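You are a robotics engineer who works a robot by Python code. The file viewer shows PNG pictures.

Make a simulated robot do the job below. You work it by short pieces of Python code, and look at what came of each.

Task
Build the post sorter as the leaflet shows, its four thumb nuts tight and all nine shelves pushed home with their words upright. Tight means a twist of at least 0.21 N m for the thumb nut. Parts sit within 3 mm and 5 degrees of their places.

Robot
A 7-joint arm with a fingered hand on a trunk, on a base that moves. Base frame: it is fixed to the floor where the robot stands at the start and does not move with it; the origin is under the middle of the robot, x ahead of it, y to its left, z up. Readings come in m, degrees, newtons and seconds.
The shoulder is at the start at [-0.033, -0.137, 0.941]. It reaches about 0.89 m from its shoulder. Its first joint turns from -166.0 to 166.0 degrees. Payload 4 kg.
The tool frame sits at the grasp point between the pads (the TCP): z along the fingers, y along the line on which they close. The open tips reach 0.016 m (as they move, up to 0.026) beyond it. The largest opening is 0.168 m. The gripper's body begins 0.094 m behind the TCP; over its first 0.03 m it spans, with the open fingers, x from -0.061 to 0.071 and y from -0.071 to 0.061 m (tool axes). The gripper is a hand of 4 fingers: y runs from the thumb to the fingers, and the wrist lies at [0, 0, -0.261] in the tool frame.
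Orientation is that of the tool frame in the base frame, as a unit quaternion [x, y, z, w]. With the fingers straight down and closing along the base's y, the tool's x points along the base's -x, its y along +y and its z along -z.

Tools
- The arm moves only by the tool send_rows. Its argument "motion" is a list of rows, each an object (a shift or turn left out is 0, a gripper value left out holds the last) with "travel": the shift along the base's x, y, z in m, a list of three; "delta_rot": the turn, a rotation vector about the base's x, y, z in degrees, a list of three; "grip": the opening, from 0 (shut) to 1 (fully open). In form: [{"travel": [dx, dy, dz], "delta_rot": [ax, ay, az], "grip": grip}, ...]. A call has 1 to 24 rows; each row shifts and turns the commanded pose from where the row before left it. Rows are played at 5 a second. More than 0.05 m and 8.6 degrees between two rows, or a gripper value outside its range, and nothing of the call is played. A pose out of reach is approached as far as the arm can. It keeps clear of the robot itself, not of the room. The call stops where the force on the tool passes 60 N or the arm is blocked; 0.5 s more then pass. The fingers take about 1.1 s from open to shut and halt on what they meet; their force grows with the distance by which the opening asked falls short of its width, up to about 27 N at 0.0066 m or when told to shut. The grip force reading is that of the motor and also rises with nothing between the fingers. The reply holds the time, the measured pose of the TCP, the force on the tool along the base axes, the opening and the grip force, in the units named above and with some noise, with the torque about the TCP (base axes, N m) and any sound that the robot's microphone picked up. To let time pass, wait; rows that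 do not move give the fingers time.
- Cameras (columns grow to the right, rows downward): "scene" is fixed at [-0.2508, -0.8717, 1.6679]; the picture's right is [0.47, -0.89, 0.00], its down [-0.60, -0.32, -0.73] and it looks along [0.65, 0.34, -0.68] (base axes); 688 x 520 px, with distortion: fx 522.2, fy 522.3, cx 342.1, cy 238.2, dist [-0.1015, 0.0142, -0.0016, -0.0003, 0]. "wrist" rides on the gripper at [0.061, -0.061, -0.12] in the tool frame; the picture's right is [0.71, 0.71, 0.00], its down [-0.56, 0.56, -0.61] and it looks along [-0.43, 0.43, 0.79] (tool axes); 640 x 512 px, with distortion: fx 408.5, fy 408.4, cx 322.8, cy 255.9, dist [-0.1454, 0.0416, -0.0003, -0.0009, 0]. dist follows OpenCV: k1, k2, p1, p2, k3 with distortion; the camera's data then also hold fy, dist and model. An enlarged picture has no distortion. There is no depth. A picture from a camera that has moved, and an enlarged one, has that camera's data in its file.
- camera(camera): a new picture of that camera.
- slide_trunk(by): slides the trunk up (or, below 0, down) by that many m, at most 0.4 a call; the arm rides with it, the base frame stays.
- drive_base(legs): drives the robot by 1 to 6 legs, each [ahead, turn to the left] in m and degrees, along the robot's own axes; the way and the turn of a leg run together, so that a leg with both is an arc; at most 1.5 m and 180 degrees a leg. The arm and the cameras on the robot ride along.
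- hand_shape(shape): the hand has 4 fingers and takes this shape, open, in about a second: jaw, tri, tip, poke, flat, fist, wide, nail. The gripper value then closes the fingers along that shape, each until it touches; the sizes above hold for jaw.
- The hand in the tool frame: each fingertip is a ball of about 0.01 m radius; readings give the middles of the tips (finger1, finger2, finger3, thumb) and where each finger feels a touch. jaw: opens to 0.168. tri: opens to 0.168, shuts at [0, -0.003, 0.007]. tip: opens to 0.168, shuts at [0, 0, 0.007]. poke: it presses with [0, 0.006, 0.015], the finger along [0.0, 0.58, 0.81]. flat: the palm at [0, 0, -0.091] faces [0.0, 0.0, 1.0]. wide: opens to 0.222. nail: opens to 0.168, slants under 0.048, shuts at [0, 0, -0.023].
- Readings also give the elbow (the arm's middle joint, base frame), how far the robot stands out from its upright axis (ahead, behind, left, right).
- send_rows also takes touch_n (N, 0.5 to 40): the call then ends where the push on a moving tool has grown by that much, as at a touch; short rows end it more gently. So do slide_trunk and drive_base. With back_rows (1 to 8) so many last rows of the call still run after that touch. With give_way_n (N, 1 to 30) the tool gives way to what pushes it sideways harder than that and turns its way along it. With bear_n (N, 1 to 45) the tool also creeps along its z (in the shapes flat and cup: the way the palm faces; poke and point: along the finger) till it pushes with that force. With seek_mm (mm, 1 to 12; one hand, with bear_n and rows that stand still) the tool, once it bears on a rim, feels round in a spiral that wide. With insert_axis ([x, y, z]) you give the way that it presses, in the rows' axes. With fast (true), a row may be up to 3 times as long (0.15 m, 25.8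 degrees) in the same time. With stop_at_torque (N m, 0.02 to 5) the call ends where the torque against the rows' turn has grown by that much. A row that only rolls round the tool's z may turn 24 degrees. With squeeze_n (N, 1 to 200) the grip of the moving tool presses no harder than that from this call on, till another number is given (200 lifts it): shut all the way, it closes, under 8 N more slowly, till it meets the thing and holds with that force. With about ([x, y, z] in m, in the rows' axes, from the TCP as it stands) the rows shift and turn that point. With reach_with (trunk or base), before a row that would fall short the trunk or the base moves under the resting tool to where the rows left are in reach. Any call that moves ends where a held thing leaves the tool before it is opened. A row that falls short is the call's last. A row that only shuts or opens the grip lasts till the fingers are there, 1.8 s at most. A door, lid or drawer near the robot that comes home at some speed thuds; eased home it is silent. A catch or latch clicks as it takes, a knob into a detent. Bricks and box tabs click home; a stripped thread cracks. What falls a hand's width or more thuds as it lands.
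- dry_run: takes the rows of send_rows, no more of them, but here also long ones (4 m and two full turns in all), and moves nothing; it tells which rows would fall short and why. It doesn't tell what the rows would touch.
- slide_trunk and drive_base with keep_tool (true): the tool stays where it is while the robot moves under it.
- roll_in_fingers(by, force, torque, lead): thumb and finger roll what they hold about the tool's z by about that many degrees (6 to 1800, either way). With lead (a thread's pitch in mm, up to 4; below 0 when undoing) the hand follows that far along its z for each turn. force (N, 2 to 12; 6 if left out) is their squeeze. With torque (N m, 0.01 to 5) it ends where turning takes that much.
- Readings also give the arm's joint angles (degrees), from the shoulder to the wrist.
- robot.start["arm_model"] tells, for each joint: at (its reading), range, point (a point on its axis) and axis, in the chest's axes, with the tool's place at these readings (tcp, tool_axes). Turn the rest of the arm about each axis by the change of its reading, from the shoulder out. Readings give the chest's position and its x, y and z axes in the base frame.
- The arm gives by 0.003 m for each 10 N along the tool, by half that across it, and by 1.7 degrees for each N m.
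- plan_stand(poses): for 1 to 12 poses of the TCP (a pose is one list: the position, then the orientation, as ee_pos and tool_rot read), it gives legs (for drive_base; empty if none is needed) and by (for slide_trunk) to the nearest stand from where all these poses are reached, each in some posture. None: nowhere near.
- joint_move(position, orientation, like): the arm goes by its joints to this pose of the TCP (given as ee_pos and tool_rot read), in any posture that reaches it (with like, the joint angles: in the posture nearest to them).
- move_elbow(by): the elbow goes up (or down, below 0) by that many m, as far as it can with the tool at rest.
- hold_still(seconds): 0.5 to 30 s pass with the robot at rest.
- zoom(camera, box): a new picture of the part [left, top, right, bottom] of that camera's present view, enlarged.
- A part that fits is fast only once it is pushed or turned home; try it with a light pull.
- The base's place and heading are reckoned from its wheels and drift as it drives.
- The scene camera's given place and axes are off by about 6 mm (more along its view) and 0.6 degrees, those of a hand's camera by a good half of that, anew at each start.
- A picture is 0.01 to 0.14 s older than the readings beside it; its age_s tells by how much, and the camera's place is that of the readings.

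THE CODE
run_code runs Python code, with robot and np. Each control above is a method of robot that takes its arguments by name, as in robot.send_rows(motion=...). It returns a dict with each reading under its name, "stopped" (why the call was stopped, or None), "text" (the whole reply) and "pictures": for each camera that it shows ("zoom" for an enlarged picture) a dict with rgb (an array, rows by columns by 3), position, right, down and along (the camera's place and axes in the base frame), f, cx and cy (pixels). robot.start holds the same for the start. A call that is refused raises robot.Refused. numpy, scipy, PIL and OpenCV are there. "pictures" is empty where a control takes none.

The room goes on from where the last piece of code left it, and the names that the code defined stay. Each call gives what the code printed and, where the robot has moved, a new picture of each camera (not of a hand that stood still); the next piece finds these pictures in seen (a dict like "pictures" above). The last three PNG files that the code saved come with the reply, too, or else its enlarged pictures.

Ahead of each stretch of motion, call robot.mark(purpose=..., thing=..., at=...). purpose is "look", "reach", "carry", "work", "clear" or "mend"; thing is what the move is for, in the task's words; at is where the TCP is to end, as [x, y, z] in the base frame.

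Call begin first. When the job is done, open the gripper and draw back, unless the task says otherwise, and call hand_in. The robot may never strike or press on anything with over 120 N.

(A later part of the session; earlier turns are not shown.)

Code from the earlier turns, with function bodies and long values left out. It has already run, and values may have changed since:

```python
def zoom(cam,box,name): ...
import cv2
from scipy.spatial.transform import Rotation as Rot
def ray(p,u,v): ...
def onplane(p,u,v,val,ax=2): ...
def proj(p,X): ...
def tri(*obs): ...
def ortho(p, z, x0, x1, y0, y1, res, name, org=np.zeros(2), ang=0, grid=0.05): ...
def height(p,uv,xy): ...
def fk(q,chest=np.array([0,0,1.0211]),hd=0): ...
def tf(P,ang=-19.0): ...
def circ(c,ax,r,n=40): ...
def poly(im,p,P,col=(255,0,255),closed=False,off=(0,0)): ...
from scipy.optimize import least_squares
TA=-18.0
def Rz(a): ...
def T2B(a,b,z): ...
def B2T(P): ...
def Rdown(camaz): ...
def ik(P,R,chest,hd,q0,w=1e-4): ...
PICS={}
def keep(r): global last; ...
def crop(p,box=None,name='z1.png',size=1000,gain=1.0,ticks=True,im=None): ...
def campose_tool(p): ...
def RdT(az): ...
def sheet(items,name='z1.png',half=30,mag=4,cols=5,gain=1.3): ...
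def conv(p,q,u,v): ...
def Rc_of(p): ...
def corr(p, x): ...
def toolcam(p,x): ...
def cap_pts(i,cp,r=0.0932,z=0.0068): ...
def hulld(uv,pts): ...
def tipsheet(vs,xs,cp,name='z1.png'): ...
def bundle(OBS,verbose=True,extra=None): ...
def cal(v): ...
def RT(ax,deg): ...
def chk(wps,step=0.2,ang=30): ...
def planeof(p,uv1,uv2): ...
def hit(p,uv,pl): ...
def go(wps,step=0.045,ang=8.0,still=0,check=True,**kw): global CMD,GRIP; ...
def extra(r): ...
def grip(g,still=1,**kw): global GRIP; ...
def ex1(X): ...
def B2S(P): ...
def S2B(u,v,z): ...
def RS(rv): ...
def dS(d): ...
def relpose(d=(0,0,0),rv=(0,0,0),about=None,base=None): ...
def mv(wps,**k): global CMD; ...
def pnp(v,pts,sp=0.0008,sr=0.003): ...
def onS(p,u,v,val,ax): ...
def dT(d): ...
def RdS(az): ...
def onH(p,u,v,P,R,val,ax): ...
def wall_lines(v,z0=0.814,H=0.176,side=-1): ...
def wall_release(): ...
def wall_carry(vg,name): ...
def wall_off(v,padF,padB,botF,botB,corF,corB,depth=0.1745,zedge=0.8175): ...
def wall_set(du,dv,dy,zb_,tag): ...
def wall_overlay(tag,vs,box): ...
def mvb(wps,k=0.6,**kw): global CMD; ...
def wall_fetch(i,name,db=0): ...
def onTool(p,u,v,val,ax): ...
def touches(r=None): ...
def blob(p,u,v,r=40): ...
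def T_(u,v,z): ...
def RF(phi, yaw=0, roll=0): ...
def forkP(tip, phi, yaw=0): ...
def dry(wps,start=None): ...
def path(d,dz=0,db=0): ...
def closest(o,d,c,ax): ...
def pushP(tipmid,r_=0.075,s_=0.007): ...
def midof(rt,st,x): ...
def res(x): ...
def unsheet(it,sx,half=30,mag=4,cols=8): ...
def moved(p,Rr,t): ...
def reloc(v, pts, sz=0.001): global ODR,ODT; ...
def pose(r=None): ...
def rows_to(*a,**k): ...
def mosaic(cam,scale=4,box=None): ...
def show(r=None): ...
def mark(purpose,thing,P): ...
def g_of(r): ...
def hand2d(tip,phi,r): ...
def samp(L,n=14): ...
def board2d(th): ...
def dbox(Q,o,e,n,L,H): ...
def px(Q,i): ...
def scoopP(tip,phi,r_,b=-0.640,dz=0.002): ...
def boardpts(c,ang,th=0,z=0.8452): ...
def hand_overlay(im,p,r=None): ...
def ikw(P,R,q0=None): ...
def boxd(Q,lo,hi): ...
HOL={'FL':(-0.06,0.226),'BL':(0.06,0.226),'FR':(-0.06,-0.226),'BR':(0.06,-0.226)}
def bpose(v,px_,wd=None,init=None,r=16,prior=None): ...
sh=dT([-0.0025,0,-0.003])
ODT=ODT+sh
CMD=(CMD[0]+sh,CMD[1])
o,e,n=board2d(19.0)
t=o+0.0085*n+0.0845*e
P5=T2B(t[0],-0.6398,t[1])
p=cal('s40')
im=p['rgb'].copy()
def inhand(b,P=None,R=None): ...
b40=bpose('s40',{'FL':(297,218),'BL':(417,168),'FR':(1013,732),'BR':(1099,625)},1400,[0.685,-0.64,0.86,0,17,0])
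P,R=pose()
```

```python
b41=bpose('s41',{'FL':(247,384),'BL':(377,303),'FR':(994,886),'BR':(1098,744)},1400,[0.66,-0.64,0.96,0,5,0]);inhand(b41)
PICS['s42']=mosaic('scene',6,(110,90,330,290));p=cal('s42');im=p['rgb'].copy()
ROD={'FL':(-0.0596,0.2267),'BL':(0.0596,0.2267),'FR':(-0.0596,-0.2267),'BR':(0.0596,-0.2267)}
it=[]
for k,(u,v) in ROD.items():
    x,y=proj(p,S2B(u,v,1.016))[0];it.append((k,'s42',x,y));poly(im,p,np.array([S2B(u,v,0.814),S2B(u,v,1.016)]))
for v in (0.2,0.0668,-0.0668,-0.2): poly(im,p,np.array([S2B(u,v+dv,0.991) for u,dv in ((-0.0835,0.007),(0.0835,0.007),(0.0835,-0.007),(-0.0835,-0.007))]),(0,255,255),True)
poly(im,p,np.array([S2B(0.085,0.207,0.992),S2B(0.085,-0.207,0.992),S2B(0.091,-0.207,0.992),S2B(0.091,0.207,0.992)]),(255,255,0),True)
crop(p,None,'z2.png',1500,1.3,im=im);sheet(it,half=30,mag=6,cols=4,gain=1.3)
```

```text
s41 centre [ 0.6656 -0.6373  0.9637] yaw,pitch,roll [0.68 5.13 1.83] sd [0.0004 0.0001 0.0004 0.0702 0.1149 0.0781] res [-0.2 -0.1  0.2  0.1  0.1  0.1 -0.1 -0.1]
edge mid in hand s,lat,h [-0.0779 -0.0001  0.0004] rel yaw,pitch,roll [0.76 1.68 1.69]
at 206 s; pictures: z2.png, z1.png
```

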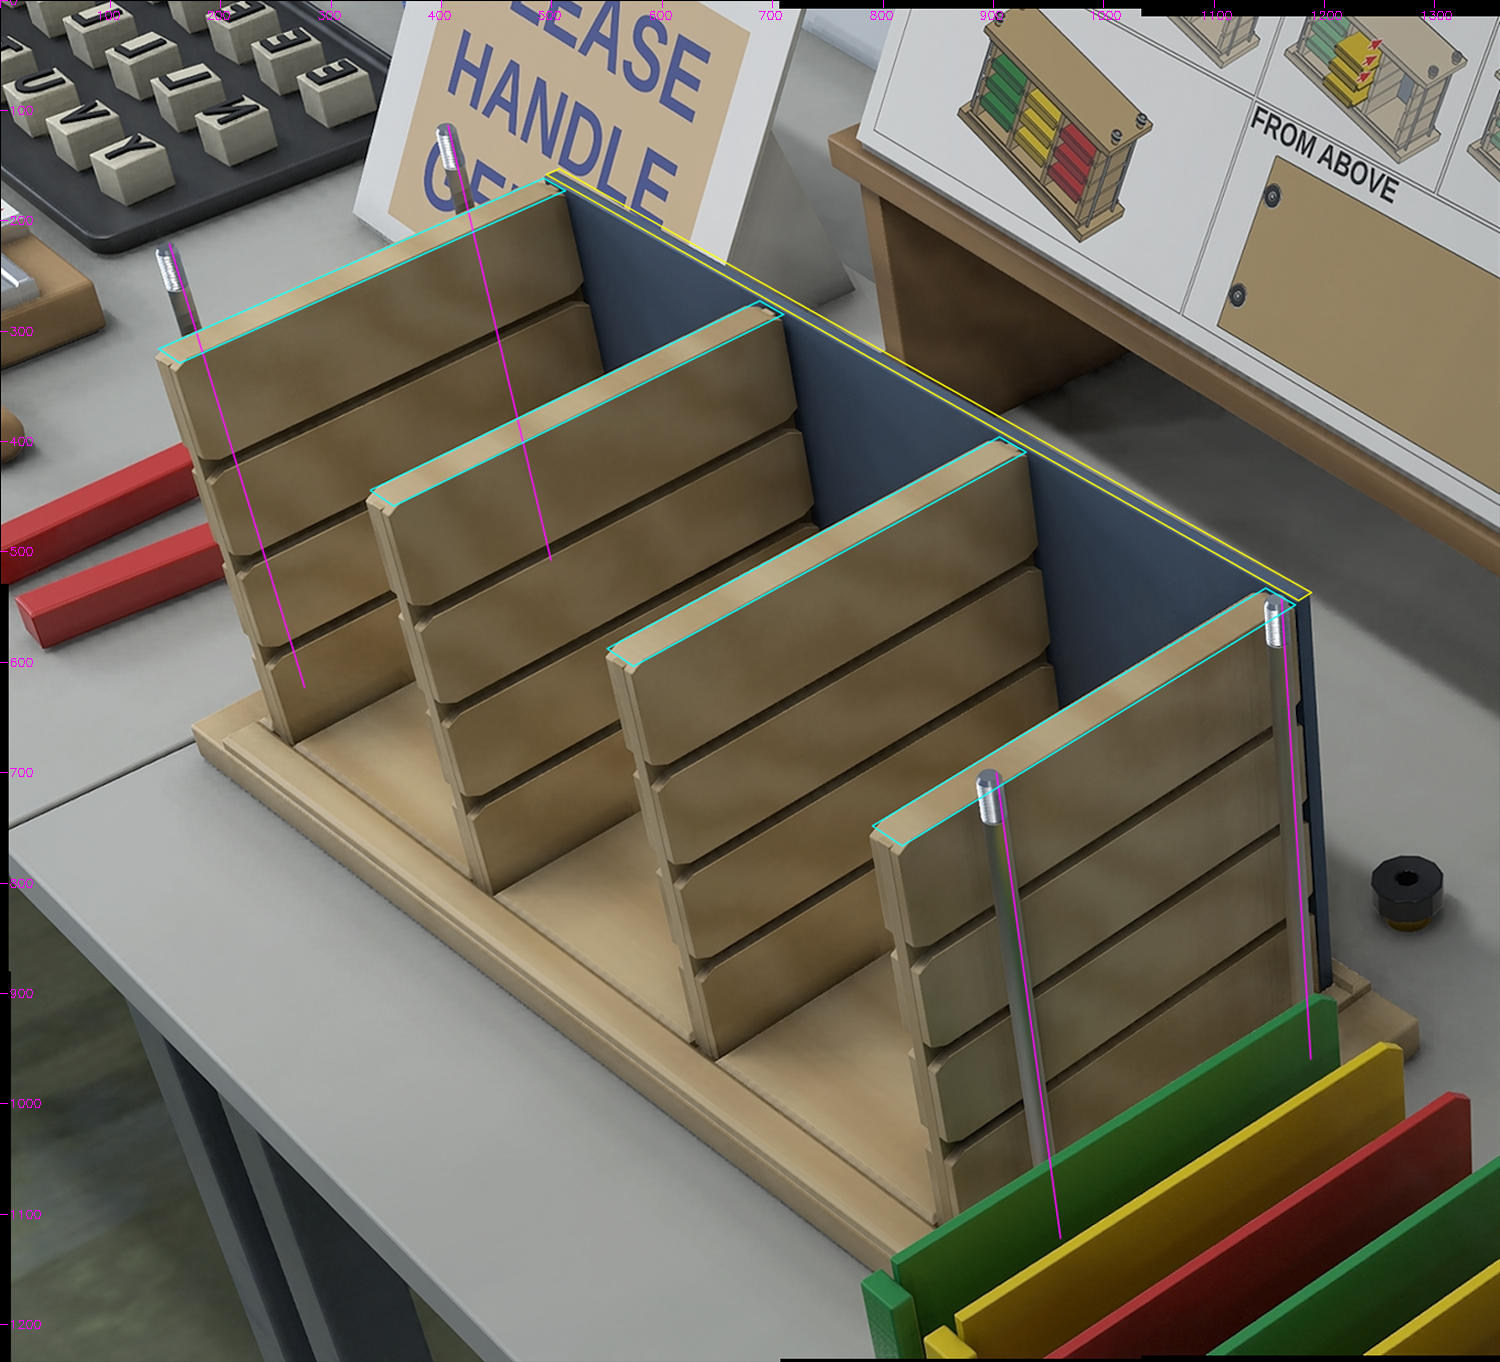

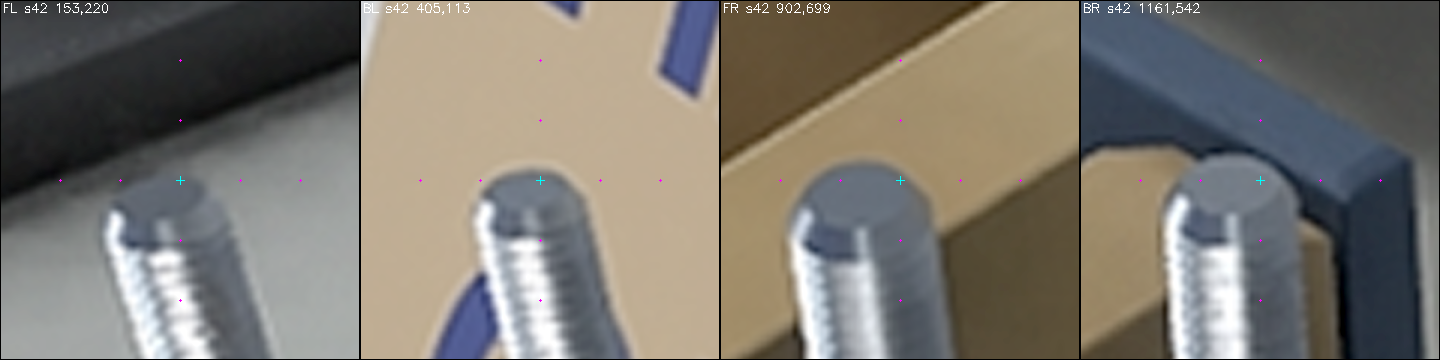

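```python
uv=unsheet(it,[(159,198),(530,190),(862,194),(1236,184)],half=30,mag=6,cols=4)
p=cal('s42')
def f(x):
    c=T2B(*x[:3]);Rb=Rz(TA+x[3]);return np.concatenate([proj(p,c+Rb@np.r_[HOL[k],0])[0]-uv_ for k,uv_ in zip(ROD,uv)])
s_=least_squares(f,[0.52,0.01,1.016,3],x_scale=[.001]*3+[.3]);RT4=s_.x;print(RT4.round(4),s_.fun.round(1),B2S(T2B(*RT4[:3])).round(4))
RODc,RODR=T2B(*RT4[:3]),Rz(TA+RT4[3])
def hand_for(b,c_t,R_t,PR=None):
    P,R=PR or pose();c,Rb=b[:2];Q=R_t@Rb.T;return c_t+Q@(P-c),Q@R
def topT(h,du=0,dv=0): return RODc+RODR@[du,dv,0.011+h],RODR
Pa,Ra=hand_for(b41,*topT(0.075));Pb,Rb_=hand_for(b41,*topT(0.02));Pc,_=hand_for(b41,*topT(-0.024))
print(B2T(Pa),B2T(Pb),B2T(Pc))
Wc=[(T2B(0.60,-0.62,1.04),RF(0,0.5),None),(T2B(0.55,-0.48,1.095),Ra,None),(Pa+dT([0,-0.12,0]),Ra,None),(Pa,Ra,None),(Pb,Ra,None),(Pc,Ra,None)]
for du in (0.10,0.11,0.125):
    print(du,dry(Wc+[(Pc+dS([-du,0,0]),Ra,None)])[:200])
q=None
for w in Wc+[(Pc+dS([-0.11,0,0]),Ra,None)]:
    q,e,pts=ikw(w[0],w[1],q);print(q.round(0),round(e,4),'sh',pts[2].round(2),'elbow',pts[3].round(2),'j5',pts[4].round(2),'j6',pts[5].round(2))
```

```text
[0.5229 0.0108 1.0158 3.0368] [-0.1 -0.2  0.1  0.2  0.1 -0.2 -0.1  0.3] [-0.0016  0.0001  1.0158]
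[0.4984 0.0086 1.0952] [0.4984 0.0086 1.0402] [0.4984 0.0086 0.9962]
0.1 every row is in reach
fingertips at the last pose, as now bent (base frame): [[0.376, -0.132, 1.015], [0.377, -0.136, 0.984], [0.386, -0.105, 0.984], [0.385, -0.103, 1.015]]
0.11 every row is in reach
fingertips at the last pose, as now bent (base frame): [[0.367, -0.129, 1.015], [0.368, -0.133, 0.984], [0.376, -0.102, 0.984], [0.375, -0.101, 1.015]]
0.125 would fall short: row 7 (row 7: the arm would meet the robot's body; short by 0.007 m and 0.0 degrees; another posture of the arm reaches the last pose; with reach_with the robot looks for a place fro
[ 18.  34.  61.  75. -61. -27.  96.] 0.0 sh [ 0.01 -0.32  1.1 ] elbow [ 0.16 -0.51  1.19] j5 [ 0.27 -0.64  1.07] j6 [ 0.34 -0.62  1.04]
[ 12.  34.  37. 116. -70. -37.  76.] 0.0 sh [ 0.01 -0.3   1.1 ] elbow [ 0.14 -0.44  1.28] j5 [ 0.23 -0.53  1.11] j6 [ 0.29 -0.49  1.09]
[-24.  24.  35. 141. -84. -87.  49.] 0.0093 sh [ 0.  -0.2  1.1] elbow [ 0.18 -0.2   1.29] j5 [ 0.23 -0.2   1.08] j6 [ 0.24 -0.13  1.07]
[ -35.   19.   45.  127.  -84. -101.   47.] 0.0319 sh [-0.01 -0.17  1.1 ] elbow [ 0.19 -0.11  1.26] j5 [ 0.25 -0.09  1.05] j6 [ 0.23 -0.02  1.04]
[ -36.   19.   53.  123.  -84. -103.   48.] 0.0173 sh [-0.01 -0.17  1.1 ] elbow [ 0.21 -0.1   1.23] j5 [ 0.25 -0.09  1.02] j6 [ 0.23 -0.01  1.01]
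[ -37.   19.   60.  118.  -84. -105.   49.] 0.008 sh [-0.02 -0.17  1.1 ] elbow [ 0.22 -0.09  1.2 ] j5 [ 0.26 -0.08  0.99] j6 [ 0.24 -0.01  0.98]
[ -46.   23.   49.  143.  -58. -115.   77.] 0.0 sh [-0.03 -0.15  1.1 ] elbow [ 0.17 -0.06  1.24] j5 [ 0.16 -0.06  1.03] j6 [ 0.13 -0.01  0.99]
at 206 s; pictures: scene, wrist
```

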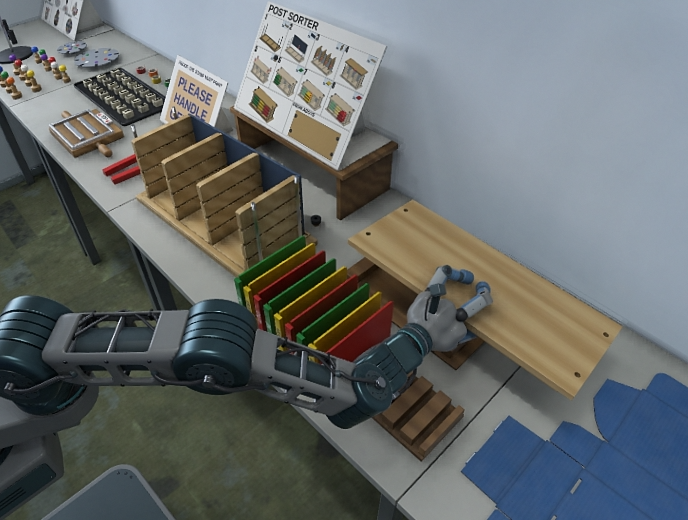

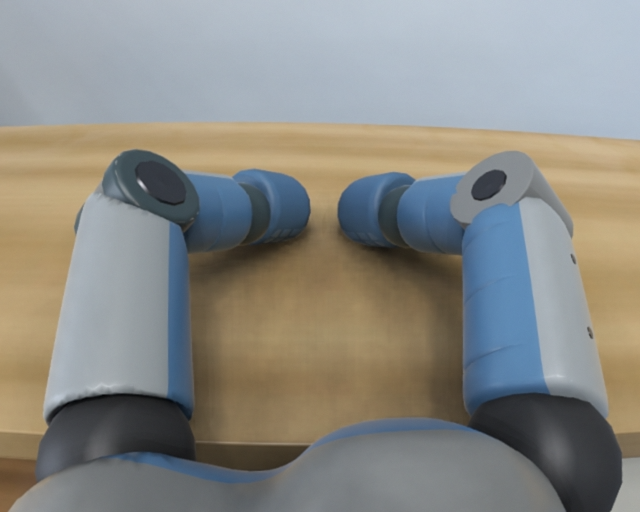

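```python
Pb,_=hand_for(b41,*topT(0.022))
mark('carry','top board',Pc)
r=mv([(T2B(0.605,-0.62,1.035),RF(0,0.5,-1),None),(T2B(0.55,-0.48,1.095),Ra,None),(Pa+dT([0.004,-0.12,0]),Ra,None),(Pa+dT([0,0,-0.008]),Ra,None,0.04),(Pb,Ra,None,0.025)],step=0.045,ang=5,still=1);touches()
def bguess(v,b,PR0):
    P,R=pose();Q=R@PR0[1].T;c=P+Q@(b[0]-PR0[0]);Rb=Q@b[1]
    return {k:tuple(proj(cal(v),c+Rb@np.r_[HOL[k],0])[0]) for k in HOL},np.r_[B2T(c),Rot.from_matrix(Rz(-TA)@Rb).as_euler('zyx',degrees=True)]
PICS['s43']=mosaic('scene',6,(90,50,330,270));p=cal('s43');im=p['rgb'].copy()
gs,x0=bguess('s43',b41,PICS['s41']['pose'])
for k in gs: cv2.circle(im,tuple(np.round(gs[k]).astype(int).tolist()),22,(255,0,255),1)
crop(p,None,'z2.png',1500,1.3,im=im)
```

```text
t 211.9 stop None T [0.4985 0.0098 1.0427] F [ 0.2 -0.2 -7.5] M [ 0.01  0.16 -0.01] w 0.0485 gf 26.8 q [-87.9, 67.6, 46.8, 101.3, 33.8, -55.5, 161.3] chest z 1.0961
   ['touch: [[0.0147, 0.004, -0.001], [0.0041, 0.0197, 0.0019], [-0.0175, -0.0039, 0.0011], [-0.0052, -0.0161, 0.0003]]']
   err mm [0.1 1.2 0.5] deg [-0.13 -0.42  0.03] tips [[0.0187, 0.0004, -0.0012], [-0.0004, 0.0242, 0.0013], [-0.023, -0.0005, 0.0009], [0.0004, -0.02, -0.0005]]
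  tips T [[0.4973, -0.0033, 1.056], [0.5011, -0.0075, 1.0259], [0.4993, 0.026, 1.0263], [0.4969, 0.0241, 1.0566]]
  touch [[0.0147, 0.004, -0.001], [0.0041, 0.0197, 0.0019], [-0.0175, -0.0039, 0.0011], [-0.0052, -0.0161, 0.0003]]
  touch T [[0.4977, -0.0032, 1.0506], [0.5014, -0.0073, 1.0323], [0.4993, 0.0247, 1.0326], [0.4979, 0.0251, 1.0499]]
at 212 s; pictures: scene, wrist, z2.png
```

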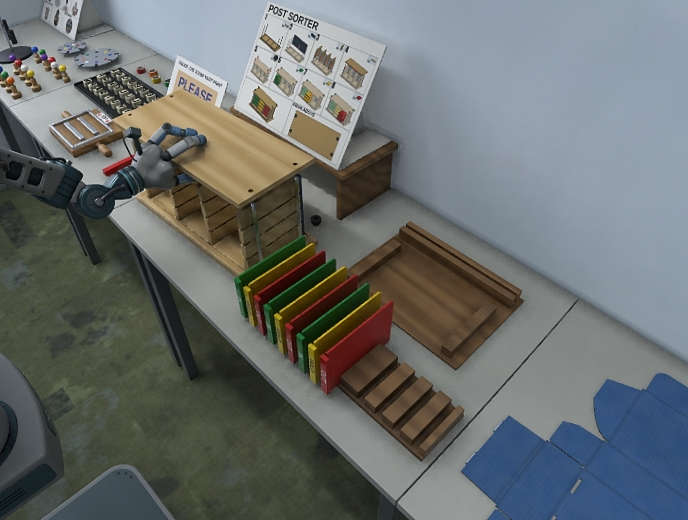

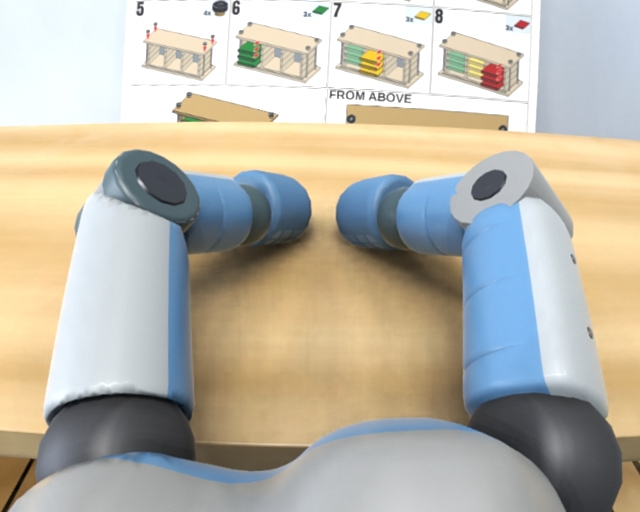

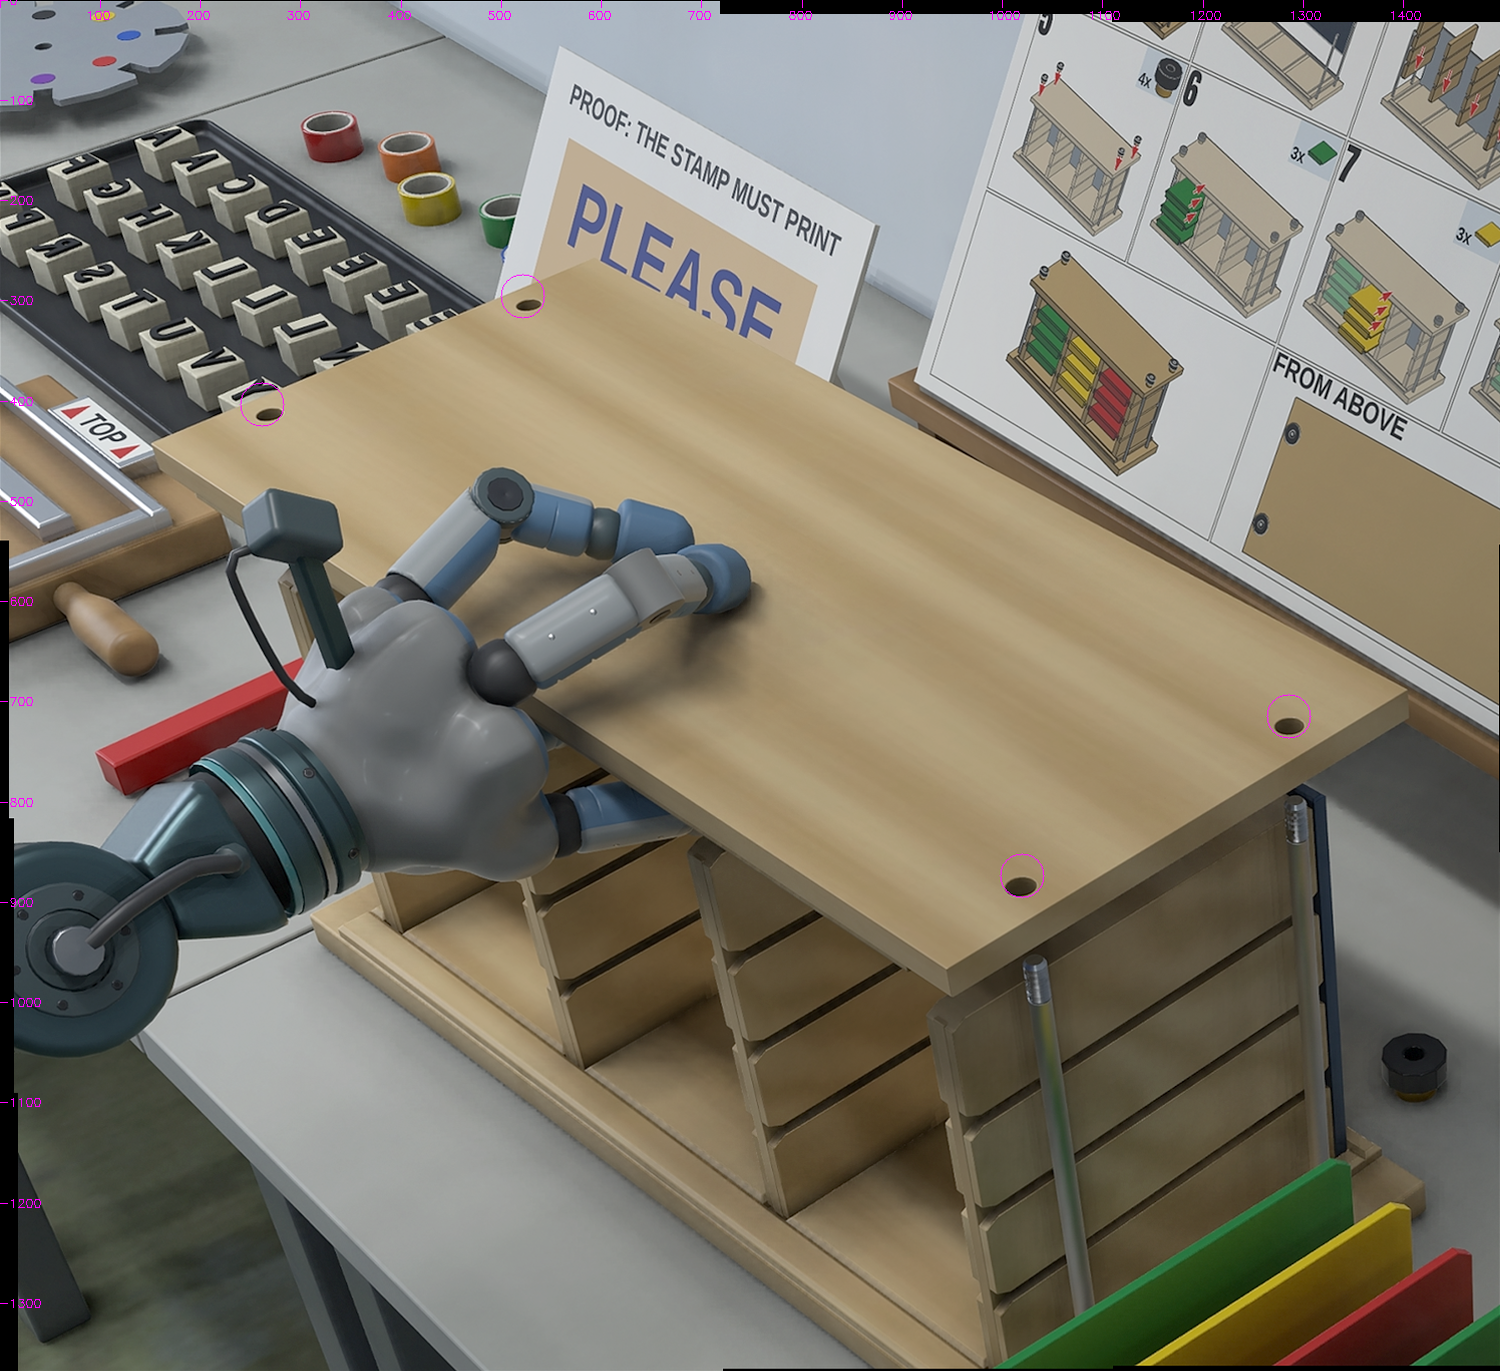

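```python
def brel(b):
    c,Rb=b[:2];print('vs rods: u,v,h mm',((c-RODc)@RODR*1000-[0,0,11]).round(1),'yaw,pitch,roll',Rot.from_matrix(RODR.T@Rb).as_euler('zyx',degrees=True).round(2))
    for k in HOL: print('  ',k,((c+Rb@np.r_[HOL[k],-0.011]-RODc-RODR@np.r_[HOL[k],0])@RODR*1000).round(1),end='')
    print()
b43=bpose('s43',{'FL':(269,414),'BL':(529,305),'FR':(1020,886),'BR':(1289,726)},1500,x0,r=21);brel(b43);inhand(b43)
sheet([(k,'s43',*b43[3][k]) for k in HOL],half=30,mag=6,cols=4)
```

```text
s43 centre [0.523  0.0114 1.0456] yaw,pitch,roll [ 2.73 -0.72 -0.24] sd [0.0005 0.0009 0.0006 0.0371 0.0806 0.0448] res [-0.1  0.   0.1 -0.   0.1  0.  -0.1 -0. ]
vs rods: u,v,h mm [ 0.1  0.5 18.8] yaw,pitch,roll [-0.3  -0.71 -0.28]
   FL [ 1.4  0.8 17. ]   BL [ 1.4  0.1 18.5]   FR [-1.   0.8 19.1]   BR [-1.   0.2 20.6]
edge mid in hand s,lat,h [-0.078  -0.0001 -0.004 ] rel yaw,pitch,roll [0.43 1.39 1.57]
at 212 s; pictures: z1.png
```

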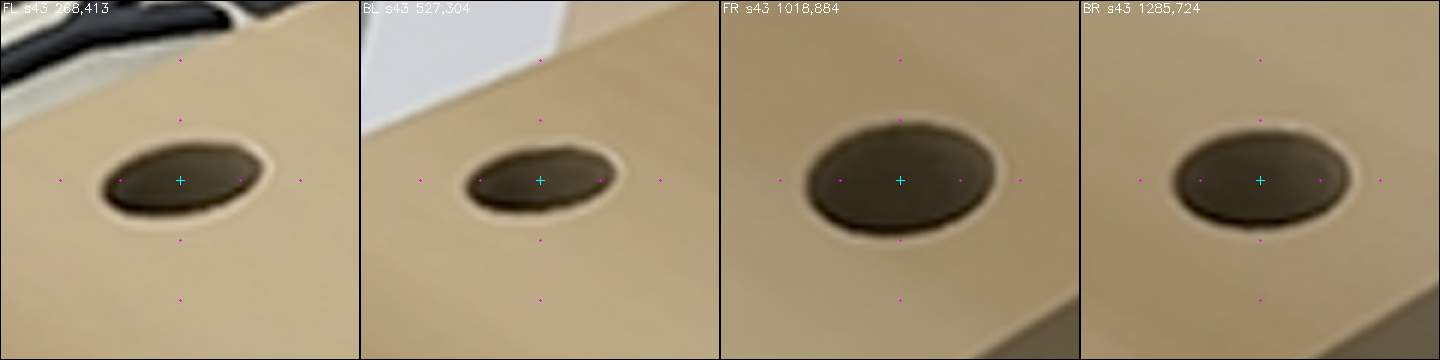

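```python
def autob(name,bprev,PR0):
    PICS[name]=mosaic('scene',6,(90,50,330,270));gs,x0=bguess(name,bprev,PR0);b=bpose(name,gs,None,x0,r=24);brel(b);return b
def corr_move(b,c_t,R_t,**kw):
    # apply the wanted change of the held thing to the commanded pose
    P,R=pose();P2,R2=hand_for(b,c_t,R_t);base=CMD or (P,R);return go([(base[0]+P2-P,R2@R.T@base[1],None)],**kw)
mark('carry','top board',Pc)
r=corr_move(b43,*topT(0.004),step=0.008,still=1)
b44=autob('s44',b43,PICS['s43']['pose'])
```

```text
t 213.0 stop None T [0.498  0.0071 1.03  ] F [-0.8  0.2 -8. ] M [0.01 0.2  0.03] w 0.0485 gf 27.0 q [-87.8, 67.7, 48.6, 100.6, 33.9, -56.0, 162.2] chest z 1.0961
   ['touch: [[0.0142, 0.004, -0.0015], [0.0038, 0.0199, 0.0014], [-0.0182, -0.0047, 0.0012], [-0.0047, -0.0151, 0.0006]]']
   err mm [-0.3 -0.8  2.3] deg [-0.07 -0.52 -0.13] tips [[0.0187, 0.0004, -0.0012], [-0.0004, 0.0242, 0.0013], [-0.023, -0.0005, 0.0009], [0.0004, -0.02, -0.0005]]
s44 centre [0.5241 0.0101 1.0318] yaw,pitch,roll [2.66 0.17 0.14] sd [0.0005 0.0009 0.0006 0.0373 0.0819 0.0459] res [-0.2  0.   0.2 -0.   0.1  0.  -0.2 -0. ]
vs rods: u,v,h mm [ 1.1 -0.8  5. ] yaw,pitch,roll [-0.37  0.16  0.15]
   FL [ 2.5 -0.4  5.7]   BL [ 2.5 -1.2  5.4]   FR [-0.4 -0.4  4.6]   BR [-0.4 -1.2  4.2]
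at 213 s; pictures: scene, wrist, 974_zoom.png, 975_zoom.png, 976_zoom.png
```

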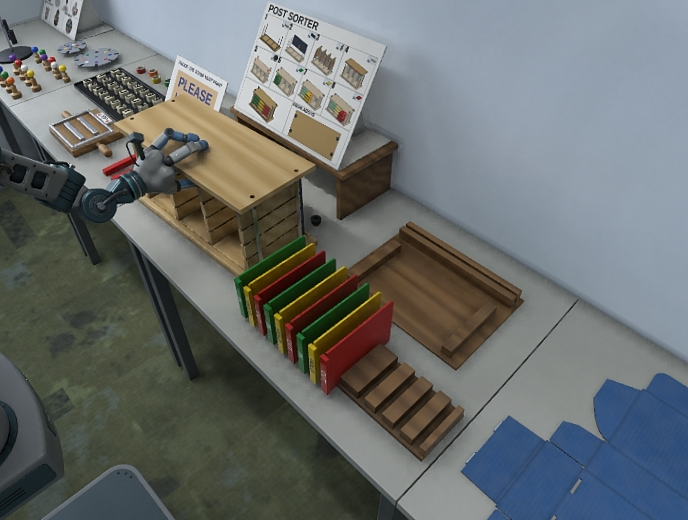

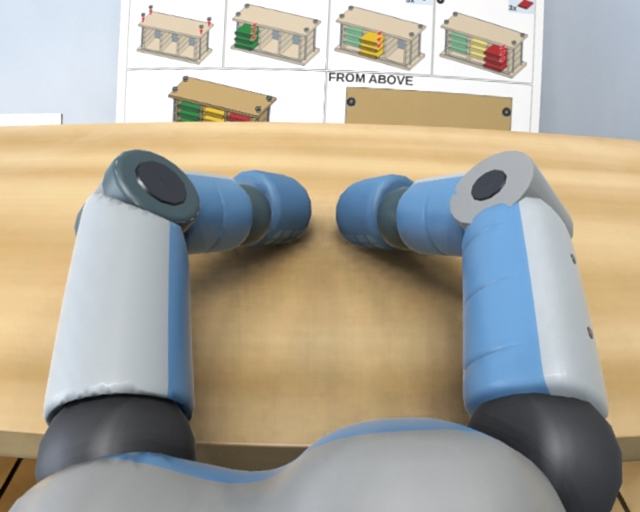

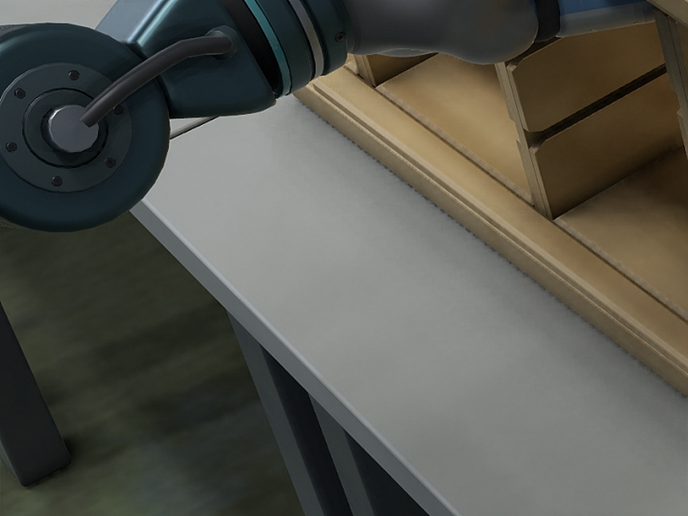

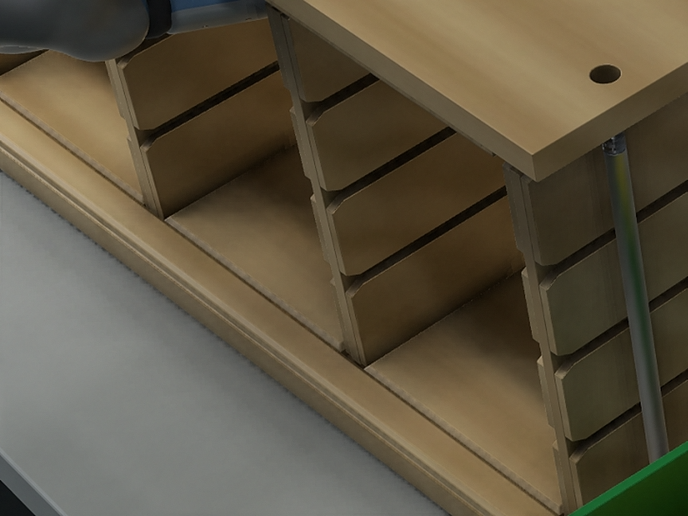

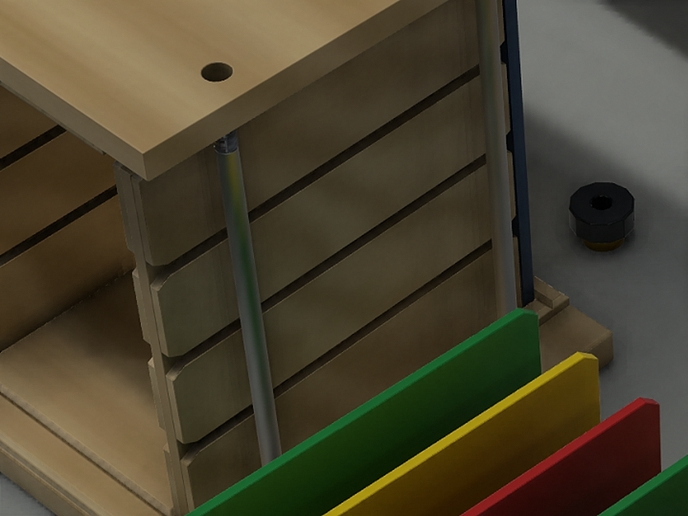

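```python
r=corr_move(b44,RODc+RODR@[-0.0002,0,0.011+0.002],Rz(0.05)@RODR,step=0.008,still=1)
b45=autob('s45',b44,PICS['s44']['pose'])
def maxerr(b): return max(np.linalg.norm(((b[0]+b[1]@np.r_[HOL[k],-0.011]-RODc-RODR@np.r_[HOL[k],0])@RODR)[:2]) for k in HOL)
if maxerr(b45)<0.0017:
    r=go([(CMD[0]+[0,0,-0.016],CMD[1],None)],step=0.003,touch_n=6,still=1);touches()
    b46=autob('s46',b45,PICS['s45']['pose']);crop(PICS['s46'],None,'z2.png',1400,1.3)
else: crop(PICS['s45'],None,'z2.png',700,1.3)
```

```text
t 213.9 stop None T [0.4985 0.0087 1.0258] F [-0.3 -0.3 -7.8] M [-0.02  0.19 -0.01] w 0.0485 gf 26.8 q [-87.6, 67.7, 48.8, 101.2, 33.4, -56.9, 161.6] chest z 1.0961
   ['touch: [[0.014, 0.004, -0.0012], [0.0038, 0.0209, 0.0007], [-0.018, -0.0045, 0.0009], [-0.0052, -0.0165, 0.0004]]']
   err mm [1.6 0.1 1.1] deg [-0.47 -0.27 -0.15] tips [[0.0187, 0.0004, -0.0012], [-0.0004, 0.0242, 0.0013], [-0.023, -0.0005, 0.0009], [0.0004, -0.02, -0.0005]]
s45 centre [0.5226 0.0106 1.0292] yaw,pitch,roll [ 3.13 -0.08 -0.31] sd [0.0005 0.0009 0.0006 0.0377 0.0818 0.0458] res [-0.2  0.   0.2 -0.   0.1  0.  -0.1 -0. ]
vs rods: u,v,h mm [-0.4 -0.3  2.4] yaw,pitch,roll [ 0.09 -0.06 -0.32]
   FL [-0.8 -0.4  1.1]   BL [-0.8 -0.2  1.2]   FR [-0.  -0.4  3.6]   BR [-0.  -0.2  3.7]
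t 215.3 stop stopped in row 4: the force on the tool changed by as much as was asked; the commanded pose now lies on the row's line, as far along as the tool got T [0.4978 0.0092 1.0223] F [ 0.8  1.5 -9.5] M [-0.08  0.22  0.03] w 0.0485 gf 26.8 q [-87.9, 68.0, 50.0, 100.5, 33.5, -57.3, 161.7] chest z 1.0979
   ['touch: [[0.0133, 0.0044, -0.0004], [0.0039, 0.0198, 0.0019], [-0.0186, -0.0041, 0.0019], [-0.0047, -0.0161, 0.0006]]', "stopped in row 4: the force on the tool changed by as much as was asked; the commanded pose now lies on the row's line, as far along as the tool got"]
   err mm [ 0.9  0.7 13.6] deg [-0.5  -0.12 -0.09] tips [[0.0187, 0.0004, -0.0012], [-0.0004, 0.0242, 0.0013], [-0.023, -0.0005, 0.0009], [0.0008, -0.0213, 0.0009]]
  tips T [[0.497, -0.0039, 1.0357], [0.5004, -0.0082, 1.0055], [0.4983, 0.0253, 1.0058], [0.4976, 0.0242, 1.0374]]
  touch [[0.0133, 0.0044, -0.0004], [0.0039, 0.0198, 0.0019], [-0.0186, -0.0041, 0.0019], [-0.0047, -0.0161, 0.0006]]
  touch T [[0.4979, -0.0031, 1.029], [0.5008, -0.0078, 1.0117], [0.4992, 0.0249, 1.0115], [0.4975, 0.0242, 1.0298]]
s46 centre [0.5227 0.0119 1.0236] yaw,pitch,roll [ 3.06  1.16 -0.85] sd [0.0005 0.0009 0.0007 0.0374 0.0814 0.0447] res [-0.2  0.   0.2  0.   0.1  0.  -0.1 -0. ]
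vs rods: u,v,h mm [-0.2  1.1 -3.3] yaw,pitch,roll [ 0.03  1.21 -0.79]
   FL [-0.5  0.9 -5.1]   BL [-0.6  0.9 -7.6]   FR [-0.3  1.   1.1]   BR [-0.3  1.  -1.4]
at 215 s; pictures: scene, wrist, z2.png
```

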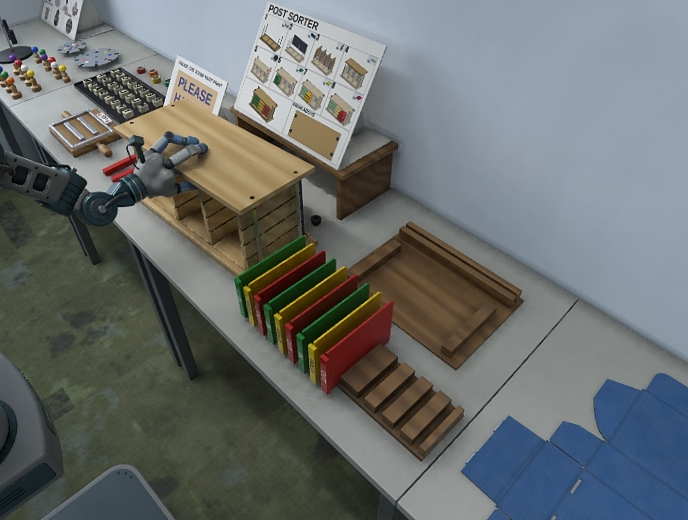

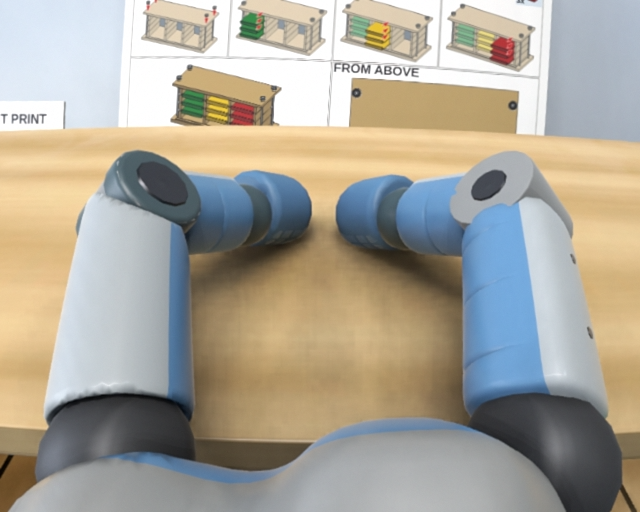

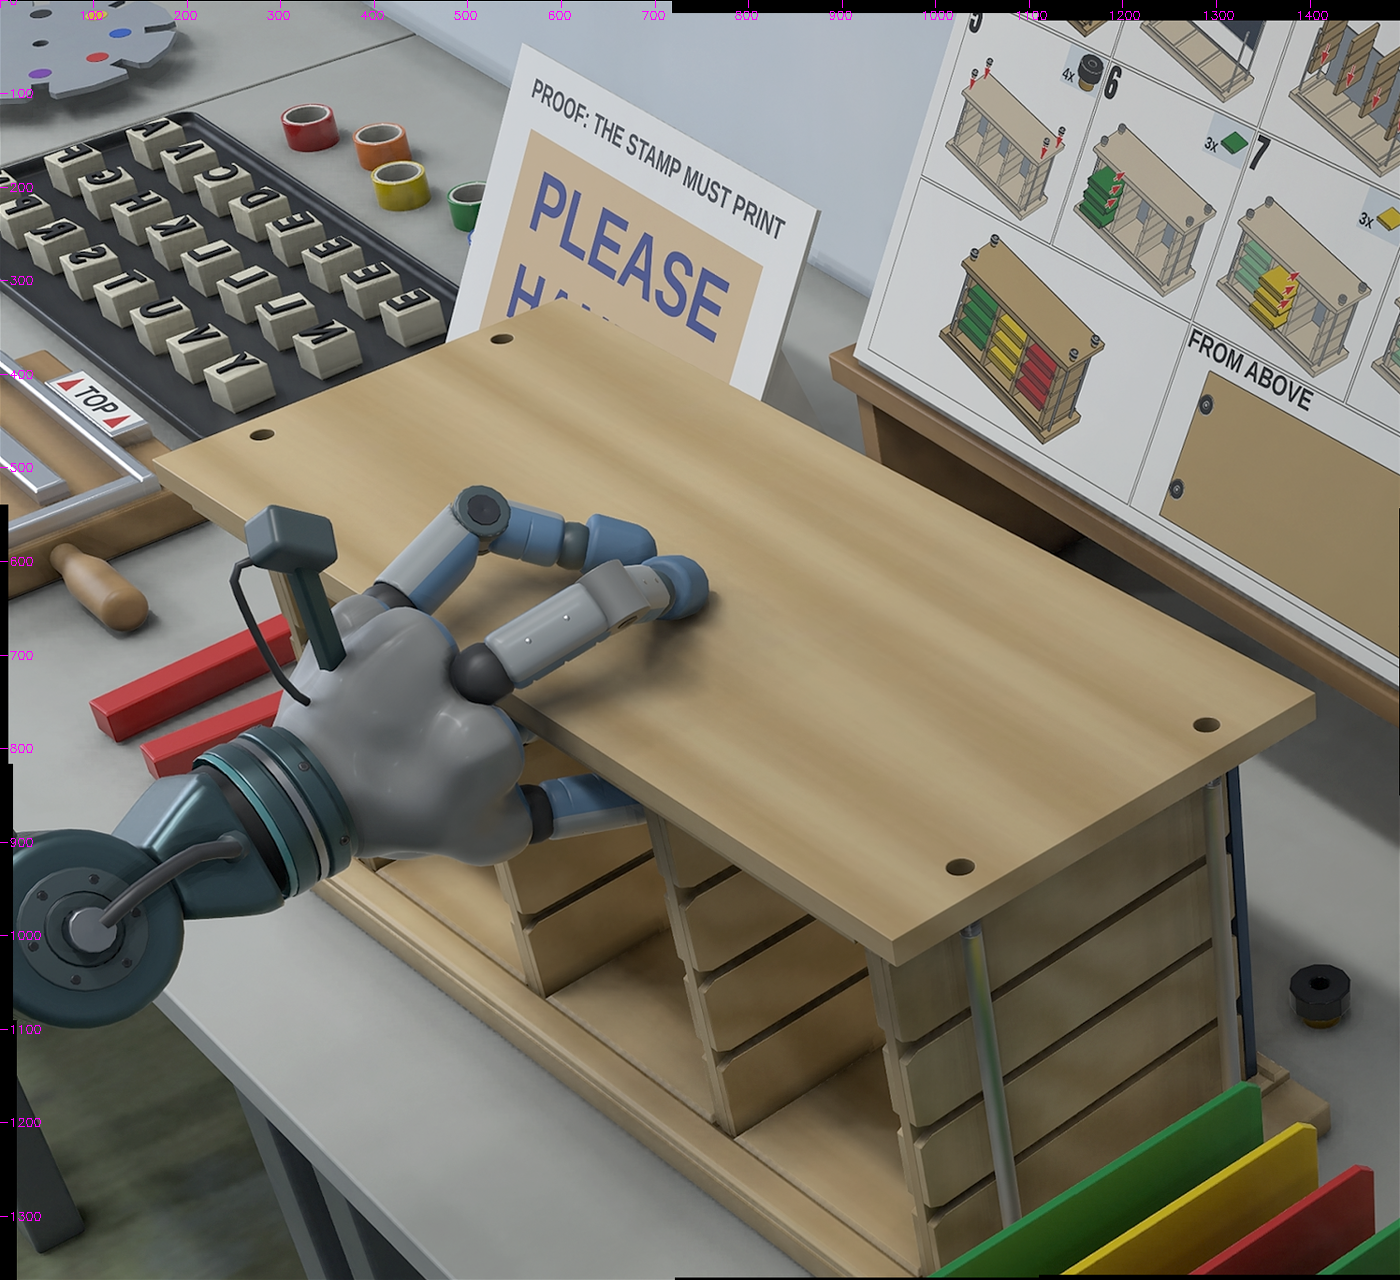

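```python
P,R=pose()
r=mv([(P+dS([0.0003,0.002,0]),RS([0.3,-0.3,0])@R,None)],still=3)
b47=autob('s47',b46,PICS['s46']['pose'])
r=go([(CMD[0]+[0,0,-0.010],CMD[1],None)],step=0.002,touch_n=7,still=2);touches()
b48=autob('s48',b47,PICS['s47']['pose']);crop(PICS['s48'],None,'z2.png',1400,1.3)
```

```text
t 217.4 stop None T [0.4963 0.0104 1.0224] F [-0.4 -0.1 -7.4] M [-0.01  0.16  0.  ] w 0.0487 gf 27.3 q [-88.4, 68.4, 50.4, 99.9, 34.1, -57.4, 162.8] chest z 1.0979
   ['mean force: [0.23, 0.35, -7.98]', 'touch: [[0.0143, 0.0046, -0.001], [0.0042, 0.0206, 0.0008], [-0.0188, -0.0037, 0.0007], [-0.0051, -0.0156, 0.0001]]']
   err mm [-1.7 -0.8  0.1] deg [ 0.36 -0.14  0.06] tips [[0.0187, 0.0004, -0.0012], [-0.0004, 0.0242, 0.0013], [-0.023, -0.0005, 0.0009], [-0.0009, -0.0209, -0.0001]]
s47 centre [0.5224 0.0123 1.0249] yaw,pitch,roll [3.08 0.16 0.07] sd [0.0005 0.0009 0.0007 0.0377 0.0825 0.0465] res [-0.2 -0.   0.2  0.   0.1  0.  -0.1 -0. ]
vs rods: u,v,h mm [-0.5  1.5 -2. ] yaw,pitch,roll [0.04 0.16 0.07]
   FL [-0.6  1.4 -1.5]   BL [-0.6  1.5 -1.9]   FR [-0.3  1.4 -2.1]   BR [-0.3  1.5 -2.4]
t 219.3 stop None T [0.4975 0.0111 1.0118] F [ 0.1  0.3 -8.8] M [ 0.01  0.17 -0.02] w 0.0487 gf 27.2 q [-92.7, 73.4, 53.2, 95.7, 31.6, -56.7, 160.4] chest z 1.0959
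   ['mean force: [0.47, -0.19, -8.0]', 'touch: [[0.0147, 0.0042, -0.0015], [0.0034, 0.0205, 0.0012], [-0.0197, -0.004, 0.0008], [-0.0051, -0.0161, 0.0004]]']
   err mm [-0.5 -0.1 -0.5] deg [ 0.35 -0.08 -0.09] tips [[0.0187, 0.0004, -0.0012], [-0.0004, 0.0242, 0.0013], [-0.023, -0.0005, 0.0009], [-0.0009, -0.0209, -0.0001]]
  tips T [[0.4966, -0.0022, 1.025], [0.5002, -0.0061, 0.9949], [0.4981, 0.0273, 0.9955], [0.4963, 0.0268, 1.0255]]
  touch [[0.0147, 0.0042, -0.0015], [0.0034, 0.0205, 0.0012], [-0.0197, -0.004, 0.0008], [-0.0051, -0.0161, 0.0004]]
  touch T [[0.4965, -0.0022, 1.0195], [0.4999, -0.006, 1.0001], [0.4978, 0.0276, 1.0003], [0.497, 0.0263, 1.0192]]
s48 centre [0.5258 0.0216 1.0095] yaw,pitch,roll [3.23 0.36 0.33] sd [0.0005 0.0009 0.0007 0.0384 0.0843 0.048 ] res [-0.2 -0.   0.2  0.   0.1  0.1 -0.1 -0.1]
vs rods: u,v,h mm [  3.4  10.6 -17.4] yaw,pitch,roll [0.19 0.34 0.35]
   FL [  2.6  10.4 -15.6]   BL [  2.6  10.8 -16.4]   FR [  4.1  10.4 -18.4]   BR [  4.1  10.9 -19.1]
at 219 s; pictures: scene, wrist, z2.png
```

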